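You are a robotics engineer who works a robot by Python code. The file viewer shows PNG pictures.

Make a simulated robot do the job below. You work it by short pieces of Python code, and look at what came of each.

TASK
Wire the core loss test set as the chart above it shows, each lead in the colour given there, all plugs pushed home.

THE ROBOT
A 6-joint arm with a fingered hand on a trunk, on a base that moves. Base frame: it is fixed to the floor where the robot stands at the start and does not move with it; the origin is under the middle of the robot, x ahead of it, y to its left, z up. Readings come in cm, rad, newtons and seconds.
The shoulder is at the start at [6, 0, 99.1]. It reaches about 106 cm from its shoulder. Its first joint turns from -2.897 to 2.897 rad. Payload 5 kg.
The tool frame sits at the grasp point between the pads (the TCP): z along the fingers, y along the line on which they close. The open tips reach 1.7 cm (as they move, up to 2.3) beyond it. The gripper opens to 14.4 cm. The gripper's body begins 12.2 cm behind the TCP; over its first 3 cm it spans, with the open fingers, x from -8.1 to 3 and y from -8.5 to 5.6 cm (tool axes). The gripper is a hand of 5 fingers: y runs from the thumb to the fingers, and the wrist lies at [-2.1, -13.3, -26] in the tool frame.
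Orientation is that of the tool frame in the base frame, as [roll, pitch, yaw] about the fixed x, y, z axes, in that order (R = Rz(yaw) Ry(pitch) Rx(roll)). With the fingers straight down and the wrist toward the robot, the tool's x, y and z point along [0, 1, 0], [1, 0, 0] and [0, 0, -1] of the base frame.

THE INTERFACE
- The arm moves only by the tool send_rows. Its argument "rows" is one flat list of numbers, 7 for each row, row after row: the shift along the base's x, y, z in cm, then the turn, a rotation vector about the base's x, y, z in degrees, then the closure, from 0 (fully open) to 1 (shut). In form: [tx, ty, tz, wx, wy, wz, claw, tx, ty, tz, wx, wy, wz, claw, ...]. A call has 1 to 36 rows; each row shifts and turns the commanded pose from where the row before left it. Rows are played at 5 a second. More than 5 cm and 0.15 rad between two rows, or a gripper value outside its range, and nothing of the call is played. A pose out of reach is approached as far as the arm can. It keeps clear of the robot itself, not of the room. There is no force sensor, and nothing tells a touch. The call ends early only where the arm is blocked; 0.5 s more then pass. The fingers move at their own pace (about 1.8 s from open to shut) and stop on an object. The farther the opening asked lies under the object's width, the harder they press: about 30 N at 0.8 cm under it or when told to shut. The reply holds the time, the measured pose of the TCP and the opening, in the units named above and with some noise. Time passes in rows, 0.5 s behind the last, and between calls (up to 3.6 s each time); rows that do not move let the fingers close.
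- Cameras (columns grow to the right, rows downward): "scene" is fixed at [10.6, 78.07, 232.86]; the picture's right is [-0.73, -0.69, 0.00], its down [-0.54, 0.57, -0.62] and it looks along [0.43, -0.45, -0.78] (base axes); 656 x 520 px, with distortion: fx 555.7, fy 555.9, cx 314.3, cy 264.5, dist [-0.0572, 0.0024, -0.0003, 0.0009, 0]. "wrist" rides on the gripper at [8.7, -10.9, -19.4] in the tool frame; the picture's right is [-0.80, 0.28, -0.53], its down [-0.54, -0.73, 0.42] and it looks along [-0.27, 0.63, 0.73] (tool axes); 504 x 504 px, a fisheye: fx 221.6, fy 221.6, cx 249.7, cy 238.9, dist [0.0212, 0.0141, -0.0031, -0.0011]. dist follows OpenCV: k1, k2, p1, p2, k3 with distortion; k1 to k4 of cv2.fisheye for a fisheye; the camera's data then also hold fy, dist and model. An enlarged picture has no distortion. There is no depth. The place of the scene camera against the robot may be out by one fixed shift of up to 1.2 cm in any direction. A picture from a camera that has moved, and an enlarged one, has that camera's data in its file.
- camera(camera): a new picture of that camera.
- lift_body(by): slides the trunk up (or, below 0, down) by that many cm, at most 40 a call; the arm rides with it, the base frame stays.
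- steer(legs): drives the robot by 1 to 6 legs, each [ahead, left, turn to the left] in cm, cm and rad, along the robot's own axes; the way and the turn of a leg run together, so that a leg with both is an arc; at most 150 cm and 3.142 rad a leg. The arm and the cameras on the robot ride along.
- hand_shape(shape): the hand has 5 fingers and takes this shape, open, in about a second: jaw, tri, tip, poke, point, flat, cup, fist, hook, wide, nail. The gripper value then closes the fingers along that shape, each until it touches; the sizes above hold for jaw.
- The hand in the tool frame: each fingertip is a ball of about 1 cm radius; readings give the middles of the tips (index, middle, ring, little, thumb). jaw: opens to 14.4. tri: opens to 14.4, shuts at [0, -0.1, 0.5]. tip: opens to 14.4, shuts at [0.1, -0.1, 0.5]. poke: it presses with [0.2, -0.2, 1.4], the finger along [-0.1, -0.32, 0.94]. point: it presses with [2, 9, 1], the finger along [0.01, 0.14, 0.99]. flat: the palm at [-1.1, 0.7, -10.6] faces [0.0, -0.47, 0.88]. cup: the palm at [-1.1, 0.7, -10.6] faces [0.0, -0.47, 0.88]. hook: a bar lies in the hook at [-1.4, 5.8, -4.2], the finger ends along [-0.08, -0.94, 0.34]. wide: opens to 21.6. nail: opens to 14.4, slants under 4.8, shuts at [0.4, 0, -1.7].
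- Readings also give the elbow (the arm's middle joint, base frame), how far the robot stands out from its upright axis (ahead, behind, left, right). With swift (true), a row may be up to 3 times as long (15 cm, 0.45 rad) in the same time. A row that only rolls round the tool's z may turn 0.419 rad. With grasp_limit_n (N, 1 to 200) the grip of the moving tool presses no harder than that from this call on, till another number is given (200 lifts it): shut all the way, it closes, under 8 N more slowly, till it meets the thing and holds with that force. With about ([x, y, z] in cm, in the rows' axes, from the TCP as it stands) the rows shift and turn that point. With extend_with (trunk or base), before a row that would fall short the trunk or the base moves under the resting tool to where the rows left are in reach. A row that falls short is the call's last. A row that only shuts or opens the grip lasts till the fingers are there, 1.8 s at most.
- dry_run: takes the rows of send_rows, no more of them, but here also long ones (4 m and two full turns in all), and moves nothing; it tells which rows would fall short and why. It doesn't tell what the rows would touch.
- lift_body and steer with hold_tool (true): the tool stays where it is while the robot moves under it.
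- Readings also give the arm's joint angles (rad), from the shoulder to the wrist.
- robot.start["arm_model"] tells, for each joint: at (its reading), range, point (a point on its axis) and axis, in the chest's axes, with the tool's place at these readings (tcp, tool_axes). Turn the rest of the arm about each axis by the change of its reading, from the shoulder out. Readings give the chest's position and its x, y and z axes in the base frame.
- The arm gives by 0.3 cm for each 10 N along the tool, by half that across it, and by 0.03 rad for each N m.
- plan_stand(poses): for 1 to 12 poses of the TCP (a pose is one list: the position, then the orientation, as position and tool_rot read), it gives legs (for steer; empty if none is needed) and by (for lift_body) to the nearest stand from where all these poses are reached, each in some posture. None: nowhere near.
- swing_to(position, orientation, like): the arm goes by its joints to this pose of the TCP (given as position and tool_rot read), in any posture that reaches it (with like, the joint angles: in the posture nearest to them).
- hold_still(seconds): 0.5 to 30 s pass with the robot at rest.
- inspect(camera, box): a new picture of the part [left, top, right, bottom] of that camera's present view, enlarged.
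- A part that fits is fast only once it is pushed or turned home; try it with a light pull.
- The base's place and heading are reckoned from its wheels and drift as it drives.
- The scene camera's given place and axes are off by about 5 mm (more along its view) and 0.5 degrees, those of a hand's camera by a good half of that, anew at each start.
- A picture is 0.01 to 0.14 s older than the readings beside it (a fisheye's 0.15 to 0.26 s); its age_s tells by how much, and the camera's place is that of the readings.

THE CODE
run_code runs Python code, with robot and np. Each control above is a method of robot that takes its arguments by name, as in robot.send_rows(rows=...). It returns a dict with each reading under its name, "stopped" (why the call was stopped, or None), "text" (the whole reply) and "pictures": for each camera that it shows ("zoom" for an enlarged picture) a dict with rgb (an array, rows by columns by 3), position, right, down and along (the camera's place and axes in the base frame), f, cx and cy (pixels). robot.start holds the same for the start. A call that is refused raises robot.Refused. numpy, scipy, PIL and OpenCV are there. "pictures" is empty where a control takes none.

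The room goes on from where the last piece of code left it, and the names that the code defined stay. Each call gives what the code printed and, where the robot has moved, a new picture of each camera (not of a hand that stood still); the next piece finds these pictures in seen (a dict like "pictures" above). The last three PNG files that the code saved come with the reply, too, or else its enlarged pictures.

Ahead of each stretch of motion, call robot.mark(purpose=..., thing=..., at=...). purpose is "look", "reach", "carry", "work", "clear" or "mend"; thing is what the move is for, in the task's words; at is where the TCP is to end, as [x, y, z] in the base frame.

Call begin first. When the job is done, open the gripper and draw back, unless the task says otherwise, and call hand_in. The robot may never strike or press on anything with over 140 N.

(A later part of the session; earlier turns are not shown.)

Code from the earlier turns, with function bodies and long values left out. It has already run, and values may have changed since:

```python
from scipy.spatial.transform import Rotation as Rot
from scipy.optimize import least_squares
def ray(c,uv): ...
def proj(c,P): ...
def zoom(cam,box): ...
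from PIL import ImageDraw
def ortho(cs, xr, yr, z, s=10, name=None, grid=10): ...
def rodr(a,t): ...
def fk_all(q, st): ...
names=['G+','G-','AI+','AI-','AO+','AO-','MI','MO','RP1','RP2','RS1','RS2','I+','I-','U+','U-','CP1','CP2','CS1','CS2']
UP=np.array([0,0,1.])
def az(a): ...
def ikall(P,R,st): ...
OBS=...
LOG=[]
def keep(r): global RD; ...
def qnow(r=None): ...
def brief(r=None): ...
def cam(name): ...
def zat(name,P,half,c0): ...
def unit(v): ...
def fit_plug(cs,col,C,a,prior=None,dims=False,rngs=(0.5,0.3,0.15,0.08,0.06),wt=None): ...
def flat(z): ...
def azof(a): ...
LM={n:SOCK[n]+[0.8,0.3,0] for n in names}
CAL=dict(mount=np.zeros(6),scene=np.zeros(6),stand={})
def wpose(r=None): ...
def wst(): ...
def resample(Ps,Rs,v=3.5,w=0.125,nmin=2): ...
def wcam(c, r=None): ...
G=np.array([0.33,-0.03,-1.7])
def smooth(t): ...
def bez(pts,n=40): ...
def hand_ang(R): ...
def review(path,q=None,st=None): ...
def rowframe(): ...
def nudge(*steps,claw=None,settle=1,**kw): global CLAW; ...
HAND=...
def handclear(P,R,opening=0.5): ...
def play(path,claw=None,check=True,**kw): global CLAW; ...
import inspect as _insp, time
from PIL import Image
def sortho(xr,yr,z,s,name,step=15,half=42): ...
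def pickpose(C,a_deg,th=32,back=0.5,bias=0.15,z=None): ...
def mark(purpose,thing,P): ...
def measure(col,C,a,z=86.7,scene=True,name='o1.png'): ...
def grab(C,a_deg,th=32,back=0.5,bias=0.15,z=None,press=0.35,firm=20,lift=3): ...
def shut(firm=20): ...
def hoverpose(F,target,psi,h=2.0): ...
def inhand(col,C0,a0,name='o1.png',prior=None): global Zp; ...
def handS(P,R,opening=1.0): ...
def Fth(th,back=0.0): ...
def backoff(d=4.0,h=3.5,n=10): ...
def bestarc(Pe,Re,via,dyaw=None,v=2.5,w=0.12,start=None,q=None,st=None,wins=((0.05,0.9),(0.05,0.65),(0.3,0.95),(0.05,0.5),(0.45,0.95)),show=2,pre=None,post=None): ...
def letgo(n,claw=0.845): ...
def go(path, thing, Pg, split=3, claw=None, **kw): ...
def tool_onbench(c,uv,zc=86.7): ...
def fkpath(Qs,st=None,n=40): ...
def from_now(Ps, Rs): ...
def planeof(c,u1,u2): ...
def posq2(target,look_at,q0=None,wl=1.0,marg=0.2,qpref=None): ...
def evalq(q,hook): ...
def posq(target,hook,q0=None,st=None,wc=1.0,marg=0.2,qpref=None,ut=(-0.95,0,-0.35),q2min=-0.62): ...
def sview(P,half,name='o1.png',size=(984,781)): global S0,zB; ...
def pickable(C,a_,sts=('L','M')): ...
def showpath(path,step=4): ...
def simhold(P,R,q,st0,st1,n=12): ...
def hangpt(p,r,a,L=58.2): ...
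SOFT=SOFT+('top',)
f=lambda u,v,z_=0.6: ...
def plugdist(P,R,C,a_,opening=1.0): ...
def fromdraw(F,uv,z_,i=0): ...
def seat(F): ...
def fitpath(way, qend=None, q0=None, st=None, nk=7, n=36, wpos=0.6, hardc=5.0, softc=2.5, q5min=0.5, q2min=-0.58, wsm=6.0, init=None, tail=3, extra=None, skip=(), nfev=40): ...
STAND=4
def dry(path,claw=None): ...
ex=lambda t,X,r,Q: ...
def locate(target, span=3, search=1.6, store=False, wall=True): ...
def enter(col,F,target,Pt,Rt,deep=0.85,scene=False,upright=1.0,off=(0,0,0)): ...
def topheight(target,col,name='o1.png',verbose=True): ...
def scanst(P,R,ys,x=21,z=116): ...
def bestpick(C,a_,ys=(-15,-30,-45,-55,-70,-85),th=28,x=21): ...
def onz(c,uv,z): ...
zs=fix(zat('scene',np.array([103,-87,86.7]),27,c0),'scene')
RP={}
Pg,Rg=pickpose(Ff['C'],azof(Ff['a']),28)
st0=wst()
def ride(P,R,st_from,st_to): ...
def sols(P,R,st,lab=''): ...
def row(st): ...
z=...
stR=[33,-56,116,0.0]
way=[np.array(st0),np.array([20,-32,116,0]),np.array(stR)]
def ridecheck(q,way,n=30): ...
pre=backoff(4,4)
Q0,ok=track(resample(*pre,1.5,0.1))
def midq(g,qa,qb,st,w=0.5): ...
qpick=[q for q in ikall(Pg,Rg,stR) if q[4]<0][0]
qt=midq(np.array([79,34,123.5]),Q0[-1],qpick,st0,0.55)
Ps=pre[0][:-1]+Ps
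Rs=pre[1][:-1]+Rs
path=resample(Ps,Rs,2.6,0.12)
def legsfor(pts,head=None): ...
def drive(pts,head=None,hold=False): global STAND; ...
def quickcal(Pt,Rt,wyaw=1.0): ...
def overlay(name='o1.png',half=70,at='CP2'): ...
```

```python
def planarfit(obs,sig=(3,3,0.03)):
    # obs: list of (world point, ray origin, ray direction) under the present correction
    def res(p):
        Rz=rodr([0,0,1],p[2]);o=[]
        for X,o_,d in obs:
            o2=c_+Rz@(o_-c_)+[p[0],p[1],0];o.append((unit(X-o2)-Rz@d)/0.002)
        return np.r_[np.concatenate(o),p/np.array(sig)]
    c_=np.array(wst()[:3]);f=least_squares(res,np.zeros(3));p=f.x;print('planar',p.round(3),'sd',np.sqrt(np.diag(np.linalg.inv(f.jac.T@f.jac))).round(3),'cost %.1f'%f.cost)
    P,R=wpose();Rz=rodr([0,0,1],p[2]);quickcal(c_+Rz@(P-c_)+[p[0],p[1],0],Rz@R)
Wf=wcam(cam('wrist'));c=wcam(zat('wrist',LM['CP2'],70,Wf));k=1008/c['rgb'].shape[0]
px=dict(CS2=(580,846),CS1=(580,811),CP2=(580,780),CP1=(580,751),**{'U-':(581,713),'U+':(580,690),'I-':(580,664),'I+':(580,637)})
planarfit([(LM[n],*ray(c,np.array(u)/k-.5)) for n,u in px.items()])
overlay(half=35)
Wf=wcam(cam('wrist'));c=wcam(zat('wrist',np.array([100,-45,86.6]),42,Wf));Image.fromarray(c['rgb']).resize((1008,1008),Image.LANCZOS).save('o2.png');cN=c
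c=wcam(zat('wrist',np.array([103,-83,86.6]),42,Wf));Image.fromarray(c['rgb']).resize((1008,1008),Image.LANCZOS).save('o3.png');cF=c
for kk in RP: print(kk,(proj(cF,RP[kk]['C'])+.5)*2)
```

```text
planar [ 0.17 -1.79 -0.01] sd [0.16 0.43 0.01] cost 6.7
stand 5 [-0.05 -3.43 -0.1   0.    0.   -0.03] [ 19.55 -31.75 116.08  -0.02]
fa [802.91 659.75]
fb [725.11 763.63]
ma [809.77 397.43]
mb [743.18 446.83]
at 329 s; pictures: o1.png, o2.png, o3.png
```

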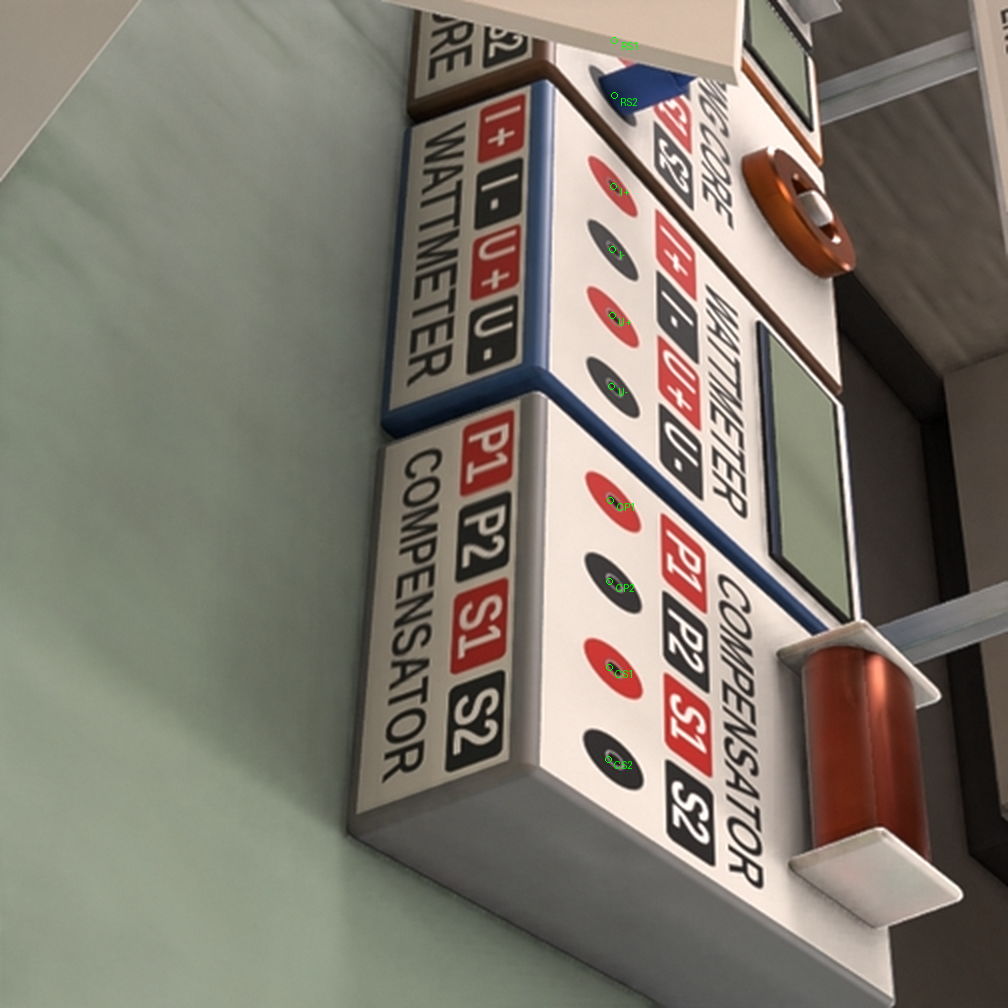

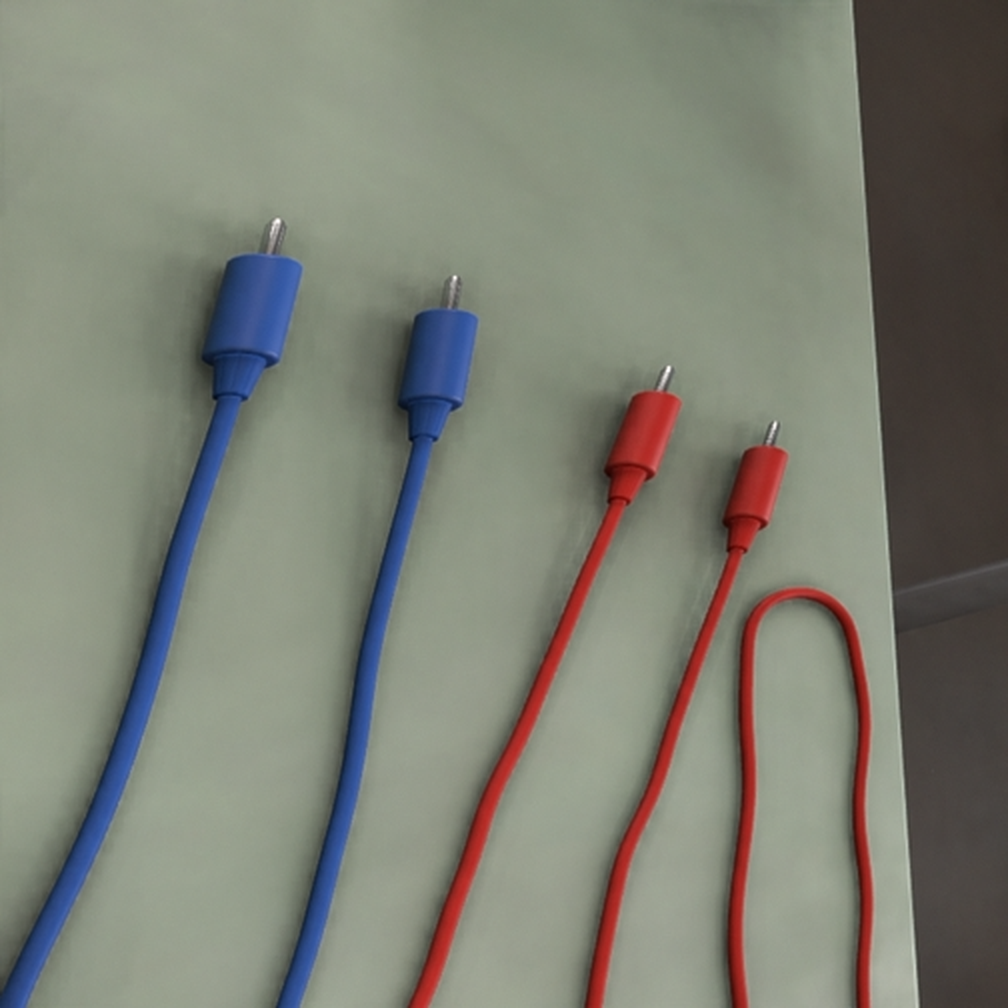

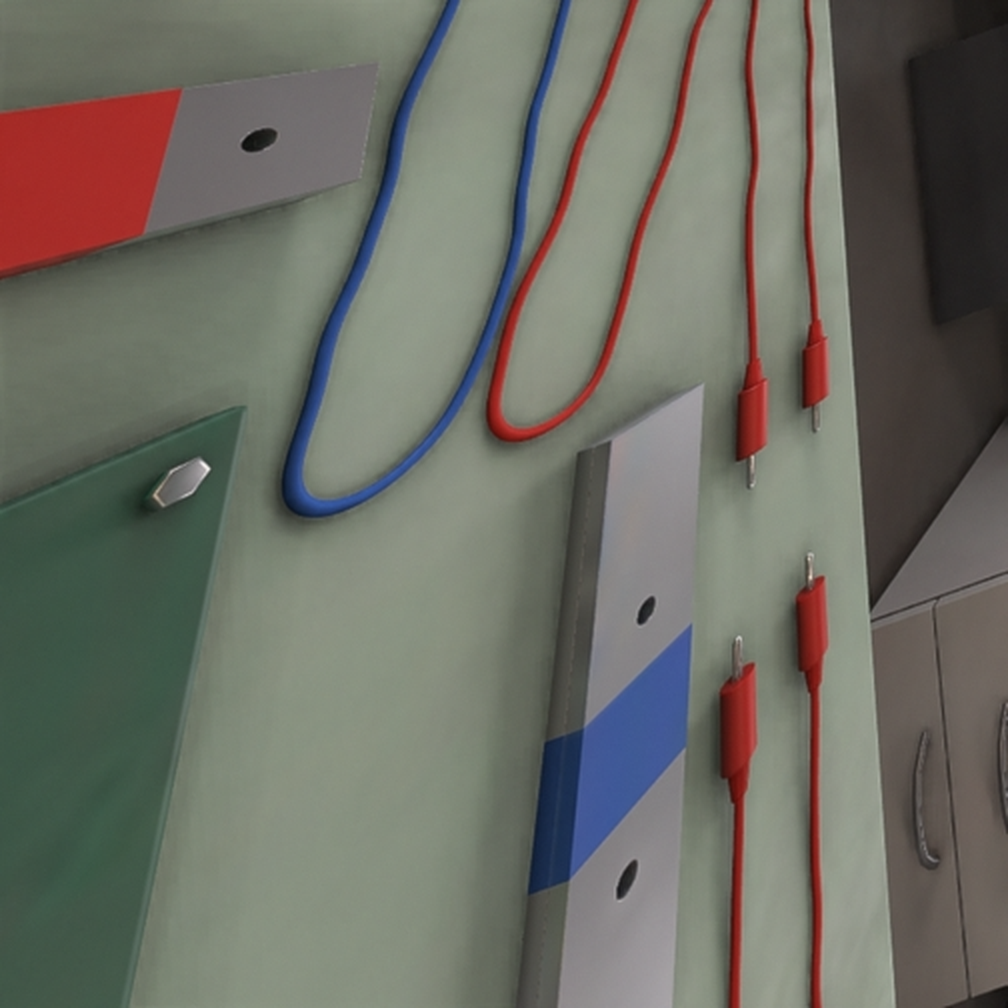

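```python
ob=[(LM[n],*ray(c2_,np.array(u)/2-.5)) for c2_ in [wcam(zat('wrist',LM['CP2'],35,wcam(cam('wrist'))))] for n,u in {'CS2':(613,759),'CS1':(613,668),'CP2':(613,583),'CP1':(613,502),'U-':(613,388),'U+':(613,317),'I-':(613,250),'I+':(613,186)}.items()]
ob+=[(RP[k]['C'],*ray(cF,np.array(u)/2-.5)) for k,u in dict(fa=(813,622),fb=(739,722),ma=(817,370),mb=(752,418)).items()]
planarfit(ob)
Wf=wcam(cam('wrist'));cN=wcam(zat('wrist',np.array([98,-45,86.6]),42,Wf));cN0=cN
Image.fromarray(cN['rgb']).resize((1008,1008),Image.LANCZOS).save('o2.png')
for k,C,a_,col in (('nB',(100.7,-44.7),70,'red'),('nA',(104.5,-46),70,'red'),('bA',(95,-43),80,'blue'),('bB',(91,-43),80,'blue')):
    print(k,(proj(cN,np.array([*C,86.65]))+.5)*2)
Image.fromarray(ortho([Wf],(55,112),(-100,-15),86.3,12) if False else Wf['rgb']).save('o1.png')
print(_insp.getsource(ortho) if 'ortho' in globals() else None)
```

```text
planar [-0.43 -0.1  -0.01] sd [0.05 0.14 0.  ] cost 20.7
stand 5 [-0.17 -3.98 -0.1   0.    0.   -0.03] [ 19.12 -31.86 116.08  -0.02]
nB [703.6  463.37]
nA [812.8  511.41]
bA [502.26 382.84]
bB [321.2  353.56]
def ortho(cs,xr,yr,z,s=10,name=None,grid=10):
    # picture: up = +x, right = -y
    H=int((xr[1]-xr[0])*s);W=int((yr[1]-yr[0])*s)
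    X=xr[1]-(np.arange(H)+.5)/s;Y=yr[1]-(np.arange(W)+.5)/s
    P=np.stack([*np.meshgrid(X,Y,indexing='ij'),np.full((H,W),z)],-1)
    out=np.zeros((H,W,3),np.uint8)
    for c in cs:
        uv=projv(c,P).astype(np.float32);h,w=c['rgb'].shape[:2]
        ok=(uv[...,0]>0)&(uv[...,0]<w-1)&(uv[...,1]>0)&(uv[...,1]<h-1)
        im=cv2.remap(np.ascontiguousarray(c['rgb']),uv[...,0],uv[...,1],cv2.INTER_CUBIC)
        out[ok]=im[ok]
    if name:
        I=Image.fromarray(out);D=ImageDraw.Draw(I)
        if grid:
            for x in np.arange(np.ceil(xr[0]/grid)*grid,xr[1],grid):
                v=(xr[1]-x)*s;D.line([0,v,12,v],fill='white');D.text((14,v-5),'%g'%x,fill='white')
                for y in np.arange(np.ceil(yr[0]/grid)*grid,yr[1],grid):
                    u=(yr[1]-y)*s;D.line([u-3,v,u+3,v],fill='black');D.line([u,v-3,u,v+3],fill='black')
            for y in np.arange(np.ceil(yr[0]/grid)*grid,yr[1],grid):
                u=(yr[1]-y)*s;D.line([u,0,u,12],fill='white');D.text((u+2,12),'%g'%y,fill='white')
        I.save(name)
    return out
at 329 s; pictures: o2.png, o1.png
```

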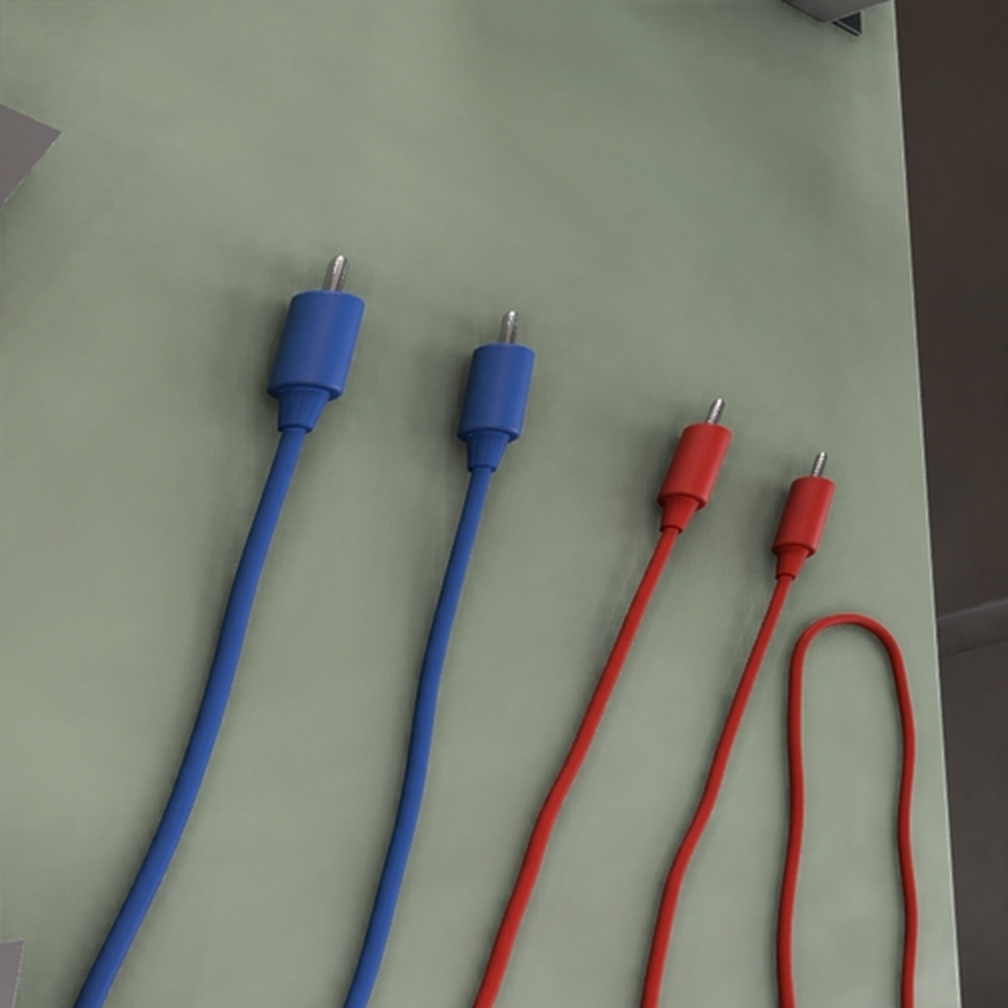

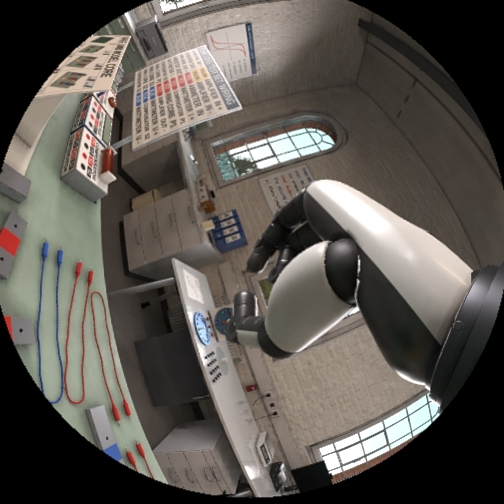

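```python
for k,C,a_,col in (('nB',(100.5,-44.8),70,'red'),('nA',(104.3,-46.1),70,'red'),('bA',(95,-43.2),80,'blue'),('bB',(91,-42.9),80,'blue')):
    F=fit_plug([cN],col,np.array([*C,86.65]),az(a_),flat(86.65));RP[k]=F;print(k,F['C'],round(azof(F['a']),1),F['n'],F['rms'])
Wf=wcam(cam('wrist'));cs_=[Wf]+[wcam(zat('wrist',np.array([x,y,86.3]),60,Wf)) for x,y in ((85,-35),(88,-60),(100,-35),(100,-75))]
ortho(cs_,(68,112),(-95,-15),86.2,14,'o1.png',5)
mark('reach','red lead',Pg)
drive([(33,-56)],-0.02)
```

```text
nB [103.96 -43.32  86.65] 70.3 [7] [0.4]
nA [105.73 -46.48  86.65] 69.9 [24] [0.07]
bA [ 94.89 -43.4   86.65] 82.0 [64] [0.59]
bB [ 90.93 -42.85  86.65] 82.2 [65] [0.46]
legs [[14.389, -23.842, 0.003]]
t 330.7 stop None pos [105.45, -79.87, 122.98] rot [2.474, 0.605, 2.252] w 2.21 tips [0.38, 2.22, -1.58] [0.33, -2.33, -1.74] q [ 0.79  0.37  1.62 -1.23 -1.48  0.99] st [ 35.96 -53.73 116.18   0.02]
stand 6 [ 33.2  -55.7  116.08  -0.01]
at 331 s; pictures: scene, wrist, o1.png
```

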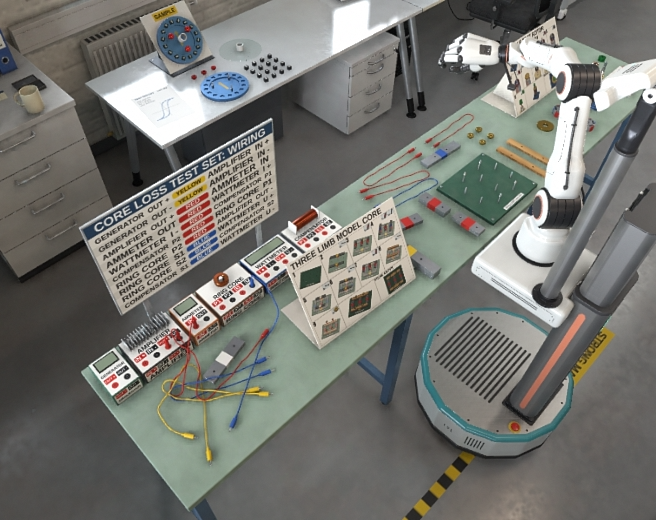

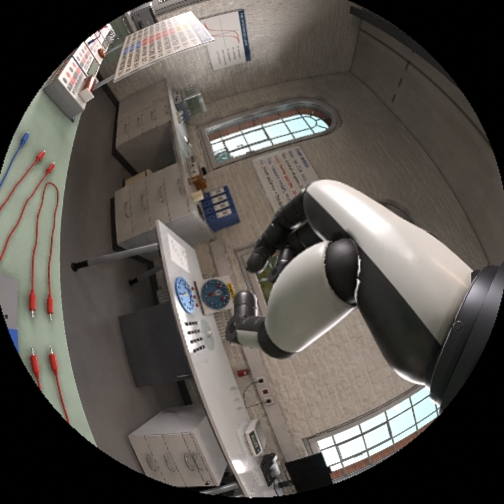

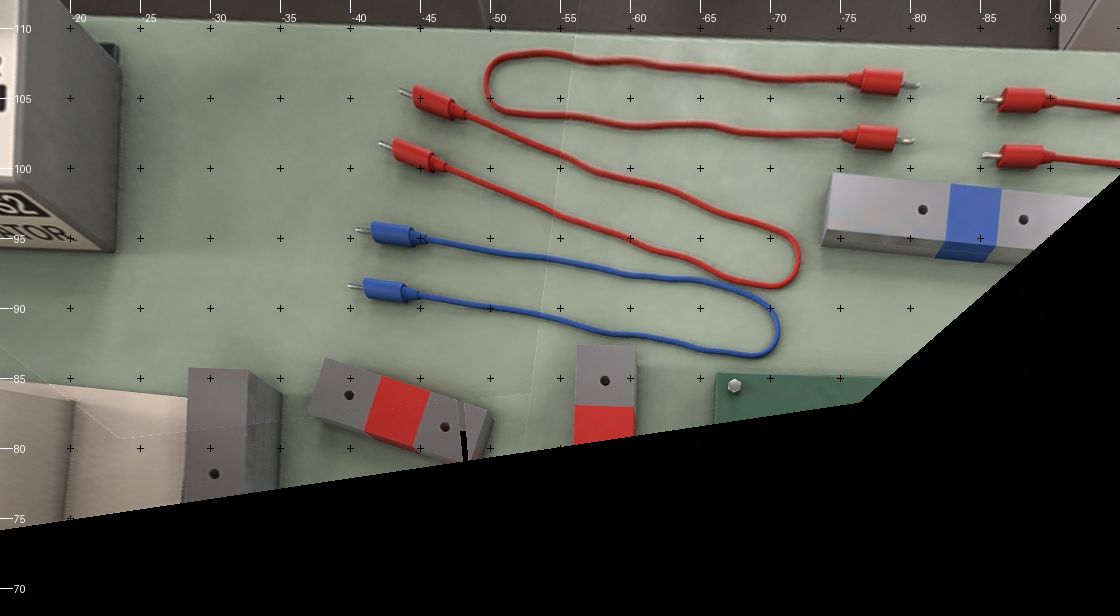

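```python
for k,C,a_,col in (('nB',(100.5,-44.8),70,'r'),('nA',(104.3,-46.1),70,'r'),('bA',(94.9,-43.4),82,'b'),('bB',(90.9,-42.85),82,'b')):
    F=fit_plug([cN],col,np.array([*C,86.65]),az(a_),flat(86.65));RP[k]=F;print(k,F['C'],round(azof(F['a']),1),F['n'],F['rms'])
for k in ('fa','fb','ma','mb'):
    F=fit_plug([zs],'r',RP[k]['C'],RP[k]['a'],flat(86.65));RP[k]=F;print(k,F['C'],round(azof(F['a']),1),F['n'],F['rms'])
Wf=wcam(cam('wrist'));ob=[]
for k in ('fa','ma','nA','nB'):
    c=wcam(zat('wrist',RP[k]['C'],30,Wf));F=fit_plug([c],'r',RP[k]['C'],RP[k]['a'],flat(86.65),rngs=(1.0,0.5,0.3,0.15,0.08));print(k,F['C']-RP[k]['C'],F['n'],F['rms'])
    if F['n'][0]>40: ob.append((RP[k]['C'],c['position'],unit(F['C']-c['position'])))
overlay(half=35,at='CS1')
```

```text
nB [100.43 -44.91  86.65] 69.8 [64] [0.64]
nA [104.15 -46.31  86.65] 70.0 [66] [0.66]
bA [ 94.89 -43.4   86.65] 82.0 [64] [0.59]
bB [ 90.93 -42.85  86.65] 82.2 [65] [0.46]
fa [104.48 -87.78  86.65] 88.3 [62] [0.45]
fb [100.49 -87.68  86.65] 88.3 [62] [0.44]
ma [105.8  -77.78  86.65] -95.2 [62] [0.23]
mb [101.83 -77.41  86.65] -95.3 [62] [0.27]
fa [-0.06  0.54 -0.  ] [67] [0.46]
ma [-0.13  0.54 -0.  ] [68] [0.16]
nA [-0.25  0.51  0.  ] [60] [0.16]
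nB [-0.31  0.46  0.  ] [58] [0.14]
at 331 s; pictures: o1.png
```

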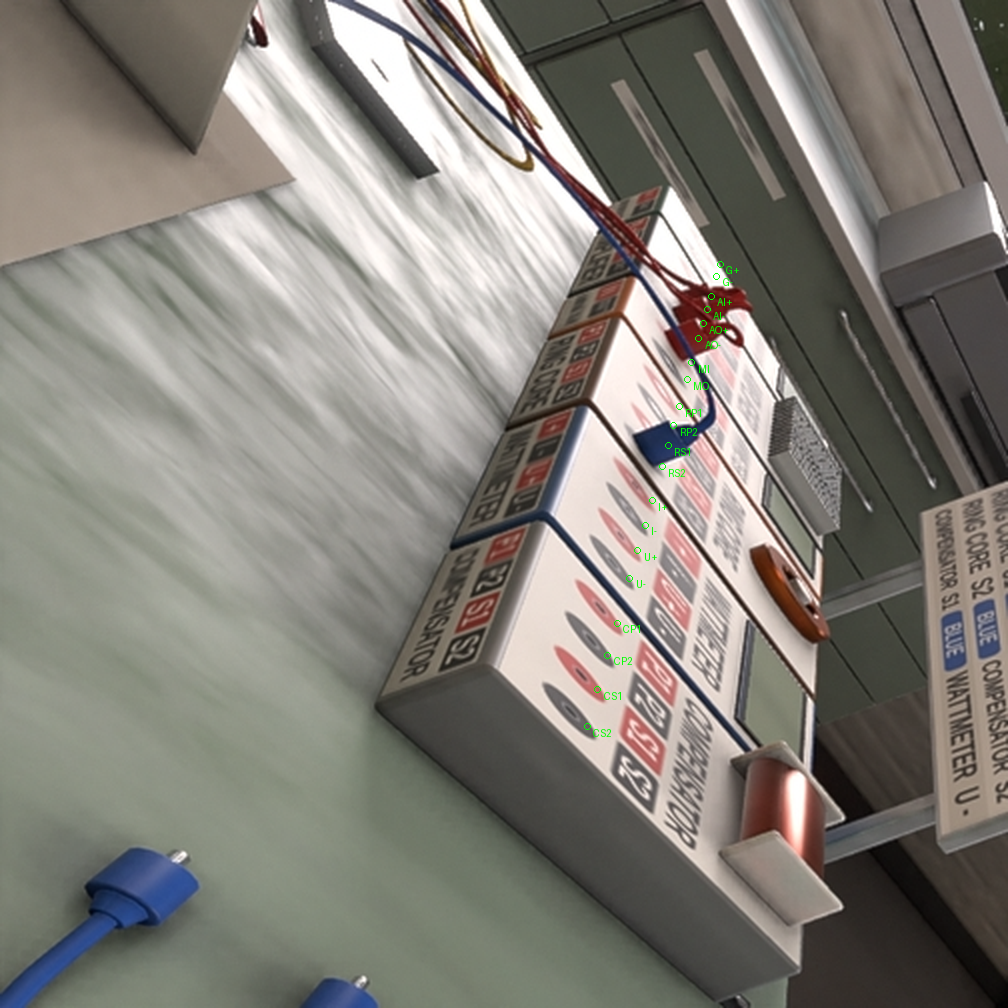

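```python
c2_=wcam(zat('wrist',LM['CS1'],35,wcam(cam('wrist'))))
ob+=[(LM[n],*ray(c2_,np.array(u)/2-.5)) for n,u in {'CS2':(570,710),'CS1':(581,674),'CP2':(591,640),'CP1':(600,607),'U-':(613,563),'I-':(628,509)}.items()]
planarfit(ob)
def addbox(k,c,azd,L,W,H,z0=86.0):
    e=az(azd);f=np.cross(UP,e);OBS[k]=(np.array([c[0],c[1],z0])-e*L/2-f*W/2,np.array([e,f,UP]),np.array([L,W,H]))
addbox('bar4',(81.5,-43.5),70,12.5,4.2,2.6);addbox('bar5',(73,-31),0,22,4.2,2.6);addbox('bar2',(95,-83),87,20.3,4.2,2.6);addbox('bar3',(79,-57.5),0,12.5,4.2,2.6)
SOFT=tuple(SOFT)+('bar4','bar5')
Ff=RP['fa'];Pg,Rg=pickpose(Ff['C'],azof(Ff['a']),28,0.5)
o,_=handclear(Pg,Rg,1.0);print({k:round(v,1) for k,v in o.items() if v<4},plugdist(Pg,Rg,RP['fb']['C'],88,1.0),plugdist(Pg,Rg,RP['ma']['C'],-95,1.0))
qe=[q for q in ikall(Pg+[0,0,8],Rg,wst()) if q[4]<0][0]
Ps,Rs,Q=fitpath([],qe,nk=6);path=resample(*from_now(Ps,Rs),3.0,0.13);review(path);showpath(path,3);print(dry(path))
```

```text
planar [ 0.25  0.02 -0.01] sd [0.05 0.12 0.  ] cost 8.8
stand 6 [ 0.59 -4.37 -0.1   0.    0.   -0.04] [ 33.45 -55.68 116.08  -0.02]
{'bench': np.float64(0.3), 'bar2': np.float64(0.3), 'top': np.float64(2.4)} (-0.59, 7) (7.54, 0)
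cost 0.8 pos err 0.0
ok True 14 / 14 qend [ 0.71  0.96  1.14 -1.89 -1.16  2.41] min|q5| 1.16 maxstep [0.01 0.05 0.04 0.06 0.03 0.13] lim 0.59 {'bar2': 6.3}
[100. -84. 123.] [150. -44.] [ 0.79  0.39  1.61 -1.25 -1.48  1.02]
[101. -85. 117.] [134. -19.] [ 0.77  0.52  1.51 -1.4  -1.41  1.35]
[102. -86. 110.] [116.   5.] [ 0.75  0.67  1.38 -1.57 -1.33  1.71]
[103. -87. 102.] [100.  20.] [ 0.73  0.82  1.25 -1.74 -1.24  2.08]
[104. -88.  96.] [89. 28.] [ 0.71  0.95  1.15 -1.88 -1.17  2.39]
True
at 331 s; pictures: scene, wrist, 1067_zoom.png
```

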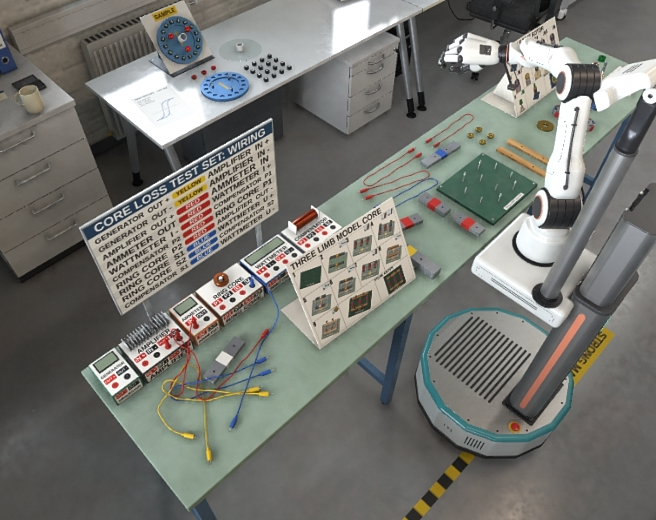

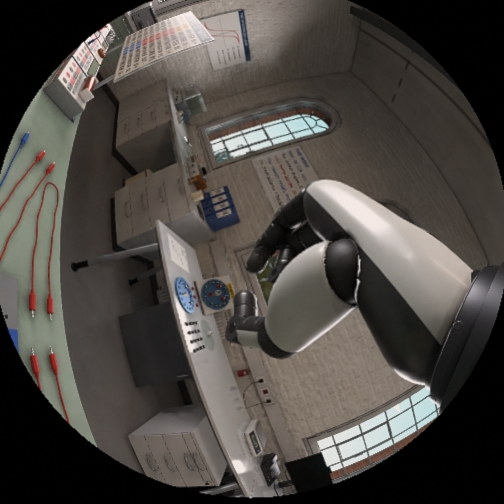

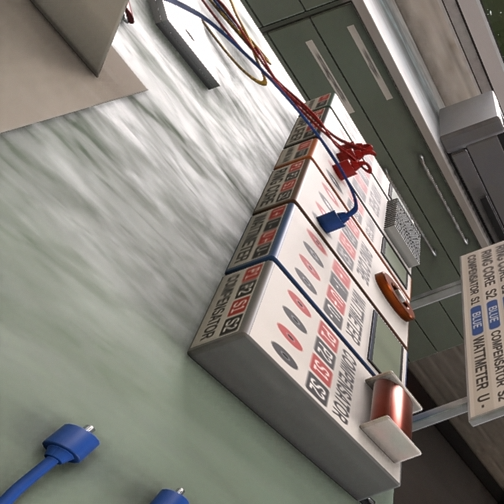

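```python
print(HAND[:12].round(1).tolist())
for bias in (0.15,-0.3,-0.5):
    P,R=pickpose(Ff['C'],azof(Ff['a']),28,0.5,bias);print(bias,[plugdist(P,R,RP['fb']['C'],88,op) for op in (1.0,0.8,0.6)],round(handclear(P,R,1.0)[0]['bar2'],1))
Pg,Rg=pickpose(Ff['C'],azof(Ff['a']),28,0.5,-0.4)
qe=[q for q in ikall(Pg+[0,0,8],Rg,wst()) if q[4]<0][0]
Ps,Rs,Q=fitpath([],qe,nk=6);path=resample(*from_now(Ps,Rs),3.0,0.13);assert dry(path)
go(path,'red lead',Pg)
Fn=measure('r',Ff['C'],Ff['a'],86.65,False)
```

```text
[[0.5, 1.2, -1.6, 1.0], [0.4, 2.9, -2.9, 1.4], [0.6, 4.2, -4.0, 1.1], [0.7, 5.3, -5.2, 1.4], [0.8, 4.7, -7.3, 1.2], [0.9, 4.0, -9.5, 1.6], [0.3, -1.4, -1.8, 1.1], [0.1, -3.0, -2.2, 1.2], [-0.2, -4.5, -2.6, 1.6], [0.0, -5.3, -4.8, 1.3], [0.3, -6.0, -7.0, 1.6], [0.7, -4.9, -11.0, 2.3]]
0.15 [(-0.59, 7), (-0.6, 7), (-0.57, 7)] 0.3
-0.3 [(-0.56, 7), (-0.55, 8), (-0.67, 8)] 0.8
-0.5 [(-0.55, 8), (-0.67, 8), (-0.76, 8)] 1.0
cost 0.9 pos err 0.0
t 333.9 stop None pos [108.85, -83.12, 93.79] rot [3.137, -0.49, 1.586] w 2.21 tips [0.38, 2.22, -1.58] [0.33, -2.33, -1.74] q [ 0.7   0.97  1.11 -1.89 -1.17  2.42] st [ 36.04 -53.84 116.05   0.02]
  err [ 0.23 -0.17 -0.13] [ 1. -4.  2.] rows 15
r C [104.8  -88.1   86.65] a [0.02 1.   0.  ] az 88.9 [10] [0.06]
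at 334 s; pictures: scene, wrist, o1.png
```

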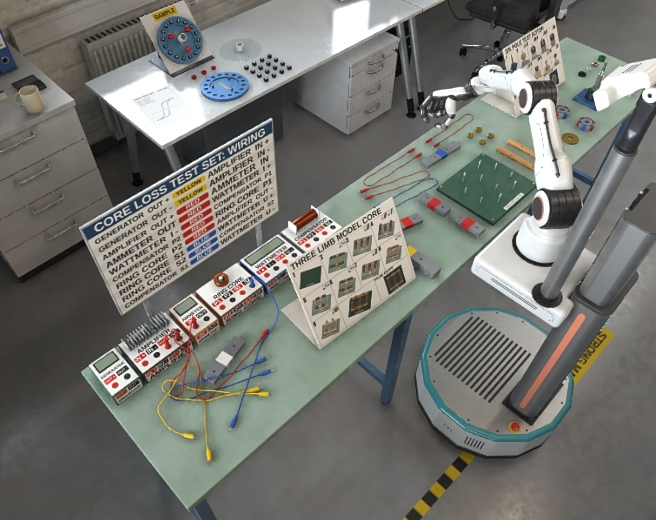

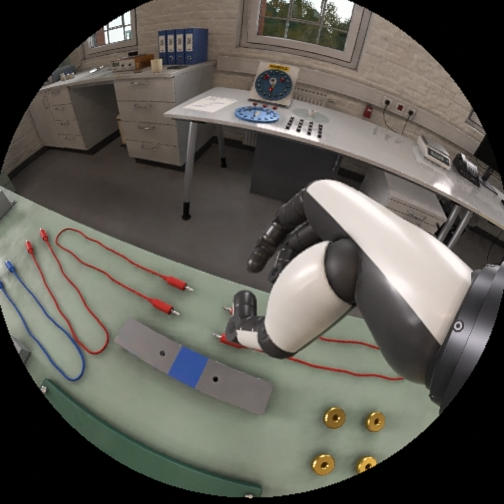

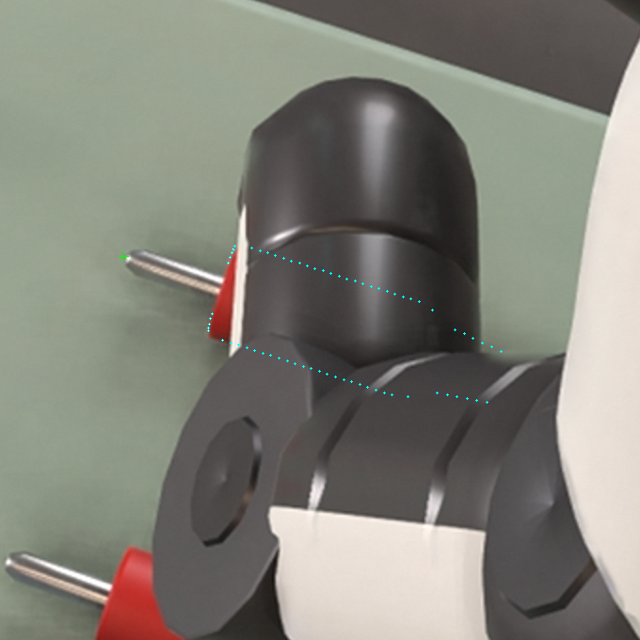

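```python
def pd2(P,R,C,a_,opening=1.0):
    S,r=handS(P,R,opening);S=np.vstack([S[:12],(S[6:9]+S[7:10])/2,(S[0:2]+S[1:3])/2,S[12:]]);r=np.r_[r[:12],1.1,1.3,1.4,1.1,1.2,r[12:]]
    d=S-C;t=d@az(a_);rho=np.linalg.norm(d-np.outer(t,az(a_)),axis=1)
    f=lambda t0,t1,R_:np.hypot(np.maximum(0,np.maximum(t0-t,t-t1)),np.maximum(0,rho-R_))-r
    b,c,p=f(-1.36,1.36,0.6),f(-2.27,-1.36,0.27),f(1.36,2.75,0.2);return 'body %.2f(%d) cone %.2f pin %.2f'%(b.min(),b.argmin(),c.min(),p.min())
dC=Fn['C']-RP['fa']['C'];Cb=RP['fb']['C']+dC
for dy in (0,12,18,24,30):
    for back in (0.5,0.8):
        a0=azof(Fn['a']);Cg=Fn['C']-back*Fn['a'];P,R=pickpose(Cg,a0+dy,28,0,0)
        print(dy,back,pd2(P,R,Cb,88,1.0),'|',pd2(P,R,Cb,88,0.3),'| own',pd2(P,R,Fn['C'],a0,1.0),round(handclear(P,R,1.0)[0]['bar2'],1))
print([ (round(r['t']),r['fingertips'][0],r['fingertips'][4]) for r in LOG[-25:-8:4]])
```

```text
0 0.5 body -0.60(7) cone -0.19 pin 1.29 | body -0.67(8) cone -0.34 pin 1.44 | own body 0.84(0) cone 1.36 pin 1.81 0.9
0 0.8 body -0.60(7) cone -0.26 pin 1.56 | body -0.63(13) cone -0.35 pin 1.71 | own body 0.84(0) cone 1.29 pin 2.00 0.9
12 0.5 body -0.44(7) cone -0.25 pin 1.85 | body -0.36(13) cone -0.46 pin 2.03 | own body 0.76(0) cone 1.19 pin 1.48 1.2
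12 0.8 body -0.24(12) cone -0.25 pin 2.11 | body -0.13(13) cone -0.40 pin 2.29 | own body 0.76(0) cone 1.17 pin 1.64 1.2
18 0.5 body -0.16(12) cone -0.22 pin 2.09 | body -0.04(7) cone -0.38 pin 2.29 | own body 0.68(0) cone 1.10 pin 1.31 1.5
18 0.8 body -0.00(12) cone -0.19 pin 2.35 | body 0.14(7) cone -0.22 pin 2.52 | own body 0.68(0) cone 1.10 pin 1.46 1.5
24 0.5 body 0.09(12) cone -0.11 pin 2.34 | body 0.23(7) cone -0.15 pin 2.46 | own body 0.59(0) cone 1.01 pin 1.14 1.8
24 0.8 body 0.29(12) cone 0.01 pin 2.60 | body 0.44(7) cone 0.07 pin 2.69 | own body 0.59(0) cone 1.01 pin 1.27 1.8
30 0.5 body 0.38(12) cone 0.14 pin 2.59 | body 0.53(7) cone 0.17 pin 2.64 | own body 0.47(0) cone 0.89 pin 0.96 2.1
30 0.8 body 0.59(12) cone 0.31 pin 2.85 | body 0.76(7) cone 0.40 pin 2.87 | own body 0.47(0) cone 0.89 pin 1.07 2.1
[(236, [1.02, 0.51, -1.75], [0.19, -0.89, -1.84]), (256, [0.4, 2.13, -1.7], [0.29, -2.28, -1.83]), (260, [0.56, 1.05, -1.61], [0.45, -1.53, -1.81]), (278, [0.49, 1.0, -1.55], [0.42, -1.52, -1.86]), (315, [0.52, 1.03, -1.61], [0.14, -1.48, -1.69])]
at 334 s; pictures: none, as the robot has not moved
```

```python
a0=azof(Fn['a']);Cg=Fn['C']-0.7*Fn['a']
grab(Cg,a0+23,th=28,back=0,bias=0.0,press=0.4)
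P,R=wpose();print(P,hand_ang(R))
z=zoom('wrist',(195,235,295,335));Image.fromarray(z['rgb']).resize((900,900),Image.LANCZOS).save('o1.png')
```

```text
Traceback (most recent call last):
  File "code219", line 2, in <module>
    grab(Cg,a0+23,th=28,back=0,bias=0.0,press=0.4)
    ~~~~^^^^^^^^^^^^^^^^^^^^^^^^^^^^^^^^^^^^^^^^^^
  File "code92", line 5, in grab
    play(resample(Ps,Rs,v=1.6,w=0.1))
    ~~~~^^^^^^^^^^^^^^^^^^^^^^^^^^^^^
  File "code79", line 6, in play
    Q,ok=track(path);assert ok,'my IK fails at row %d'%len(Q)
                            ^^
AssertionError: my IK fails at row 5
at 334 s; pictures: none, as the robot has not moved
```

```python
for th in (24,28):
  P,R=pickpose(Cg,a0+23,th,0,0)
  for y in (-55.7,-59,-62,-65):
    st=wst();st[1]=y;print(th,y,[q.round(2) for q in ikall(P-[0,0,.4],R,st) if q[4]<0])
for y in (-59,-62,-65): st=wst();st[1]=y;print(y,row(st))
```

```text
24 -55.7 [array([ 0.69,  1.41,  0.49, -1.89, -1.6 ,  2.45])]
24 -59 [array([ 0.65,  1.27,  0.75, -1.91, -1.46,  2.32])]
24 -62 [array([ 0.62,  1.19,  0.91, -1.91, -1.37,  2.25])]
24 -65 [array([ 0.59,  1.13,  1.03, -1.91, -1.3 ,  2.2 ])]
28 -55.7 []
28 -59 [array([ 0.66,  1.36,  0.6 , -1.85, -1.59,  2.45])]
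28 -62 [array([ 0.63,  1.26,  0.8 , -1.87, -1.48,  2.35])]
28 -65 [array([ 0.6 ,  1.18,  0.94, -1.87, -1.4 ,  2.29])]
-59  1.03/9    0.34/9    0.50/9    0.57/9    0.32/9    1.15/6    1.11/7    1.11/9    1.08/8            -         -
-62  0.98/9    0.32/9    0.48/9    0.55/9    0.32/9    1.11/6    1.07/7    1.07/9    1.03/8            -         -
-65  0.93/9    0.31/9    0.46/9    0.53/9    0.31/9    1.07/6    1.03/8    1.03/9    0.99/8            -         -
at 334 s; pictures: none, as the robot has not moved
```

```python
def grabpath(C,a_deg,th=28,back=0.5,bias=0.15,z=None,press=0.4):
    P,R=pickpose(C,a_deg,th,back,bias,z);P0_,R0_=wpose()
    Ps=bez([P0_,P+[0,0,min(2.5,(P0_-P)[2]*0.6)],P-[0,0,press]],20);Rs=[(Rot.from_rotvec(smooth(min(1,1.6*t))*Rot.from_matrix(R@R0_.T).as_rotvec()).as_matrix()@R0_) for t in np.linspace(0,1,20)]
    return resample(Ps,Rs,v=1.6,w=0.1)
path=grabpath(Cg,a0+22,24,0,0);review(path);P,R=path[-1];print(pd2(P+[0,0,.4],R,Cb,88,1.0))
assert dry(path);play(path)
P,R=wpose();print(P,hand_ang(R))
z=zoom('wrist',(195,235,295,335));Image.fromarray(z['rgb']).resize((900,900),Image.LANCZOS).save('o1.png')
```

```text
ok True 9 / 9 qend [ 0.69  1.38  0.55 -1.9  -1.56  2.42] min|q5| 1.18 maxstep [0.01 0.08 0.14 0.01 0.11 0.02] lim 0.51 {'bench': -0.0, 'bar2': 2.6, 'top': 2.0}
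body 0.11(12) cone -0.09 pin 2.43
t 336.2 stop None pos [108.3, -83.46, 85.55] rot [-3.132, -0.416, 1.966] w 2.27 tips [0.4, 2.17, -1.63] [0.27, -2.25, -1.83] q [ 0.68  1.36  0.58 -1.91 -1.54  2.41] st [ 36.05 -53.84 116.05   0.02]
  err [-0.11  0.16  0.06] [-6.  7. -5.] rows 9
[104.54 -88.27  85.44] (np.float64(110.57585516151691), np.float64(23.843570872358647))
at 336 s; pictures: scene, wrist, o1.png
```

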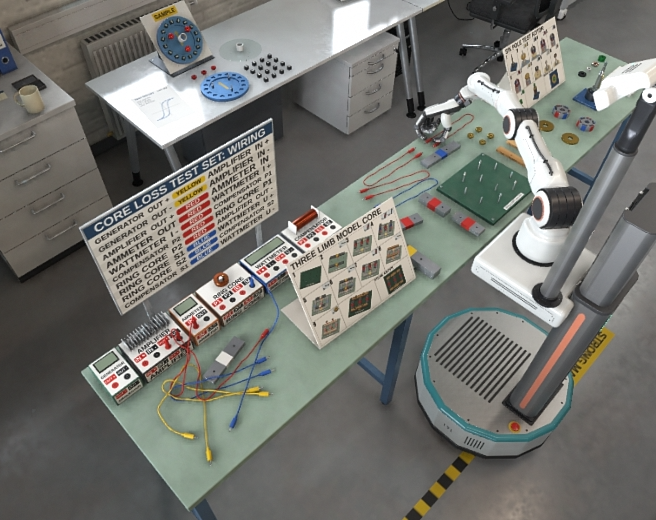

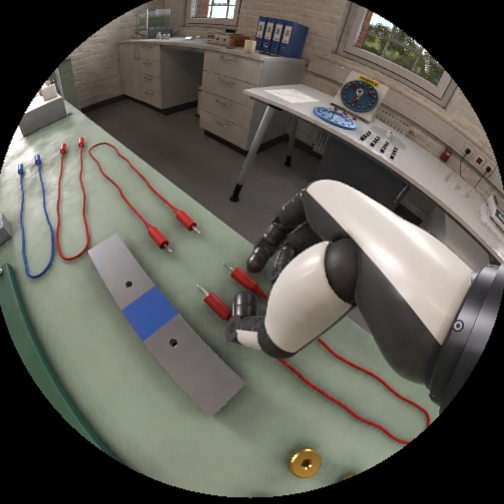

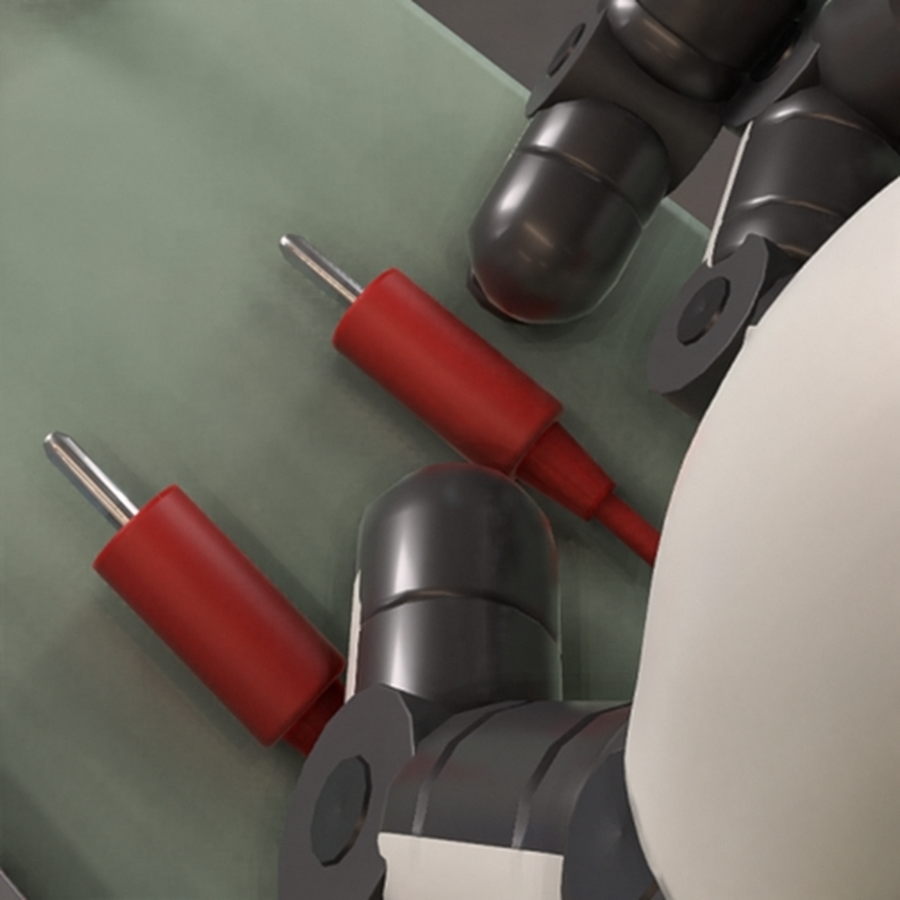

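```python
Fn=measure('r',Fn['C'],Fn['a'],86.65,False);P,R=wpose()
for t in (RD['fingertips'][0],RD['fingertips'][4]):
    w=P+R@np.array(t);d=w-Fn['C'];print(w,'along %.2f side %.2f up %.2f'%(d@Fn['a'],d@np.cross(Fn['a'],UP),d[2]))
for t in ([0.5,1.03,-1.6],[0.35,-1.5,-1.8]):
    w=P+R@np.array(t);d=w-Fn['C'];print('closed','along %.2f side %.2f up %.2f'%(d@Fn['a'],d@np.cross(Fn['a'],UP),d[2]))
```

```text
r C [104.61 -87.88  86.65] a [0.03 1.   0.  ] az 88.2 [62] [0.17]
[106.69 -87.78  87.07] along 0.16 side 2.07 up 0.42
[102.62 -89.52  87.24] along -1.70 side -1.94 up 0.59
closed along -0.17 side 0.98 up 0.45
closed along -1.34 side -1.27 up 0.59
at 336 s; pictures: o1.png
```

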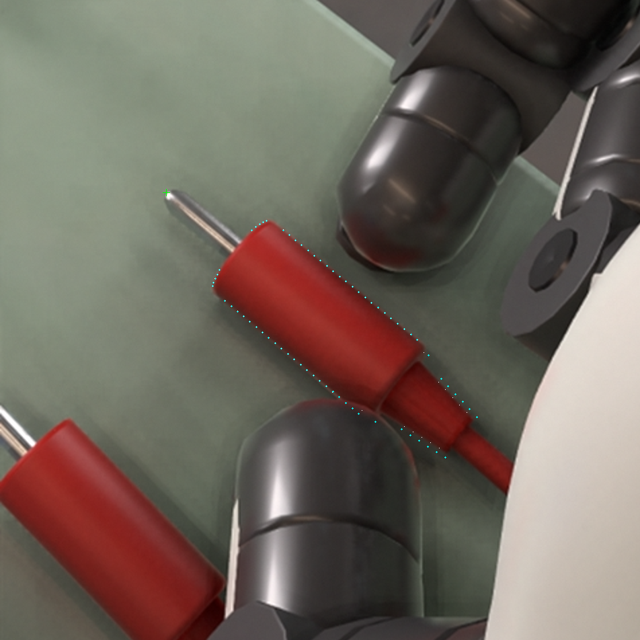

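```python
nudge([*(0.35*Fn['a'][:2]),-0.12],settle=1)
shut(15)
mark('carry','red lead',hoverpose(Fth(24,0.3),'CP1',228,2.5)[0])
nudge(*[[0,0,.8]]*4,claw=1.0)
F=inhand('r',Fth(24,0.2)['C'],Fth(24,0.2)['a']);seat(F)
```

```text
t 336.8 stop None pos [108.26, -83.19, 85.4] rot [-3.132, -0.416, 1.965] w 2.35 tips [0.4, 2.17, -1.63] [0.27, -2.25, -1.83] q [ 0.68  1.34  0.62 -1.91 -1.52  2.4 ] st [ 36.05 -53.84 116.05   0.02]
t 337.9 stop None pos [108.25, -83.2, 85.44] rot [-3.132, -0.414, 1.965] w 1.07 tips [0.58, 1.48, -1.49] [0.4, -1.69, -1.75] q [ 0.68  1.34  0.61 -1.91 -1.52  2.4 ] st [ 36.04 -53.84 116.05   0.02]
t 339.3 stop None pos [108.29, -83.24, 85.39] rot [-3.132, -0.414, 1.965] w 0.71 tips [0.49, 1.19, -1.62] [0.28, -1.48, -1.88] q [ 0.68  1.34  0.61 -1.91 -1.52  2.4 ] st [ 36.04 -53.84 116.05   0.02]
t 340.9 stop None pos [108.33, -83.04, 88.7] rot [-3.134, -0.414, 1.966] w 0.37 tips [0.57, 1.11, -1.48] [0.28, -1.38, -1.86] q [ 0.68  1.28  0.65 -1.91 -1.55  2.42] st [ 36.05 -53.84 116.05   0.02]
C [ 0.44 -0.1  -0.77] a [ 0.93 -0.03  0.37] theta 21.9 tip [ 2.98 -0.17  0.25] rms 0.14 {'side': 31, 'rel': 11, 'pin': 16, 'tip': 1, 'front': 18, 'frontp': 11, 'rear': 1, 'rearin': 8} [4.5  4.53 2.35 0.06]
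tips along/perp (index, thumb) [-0.17, 0.71, -0.52, 0.95]
at 341 s; pictures: scene, wrist, o1.png
```

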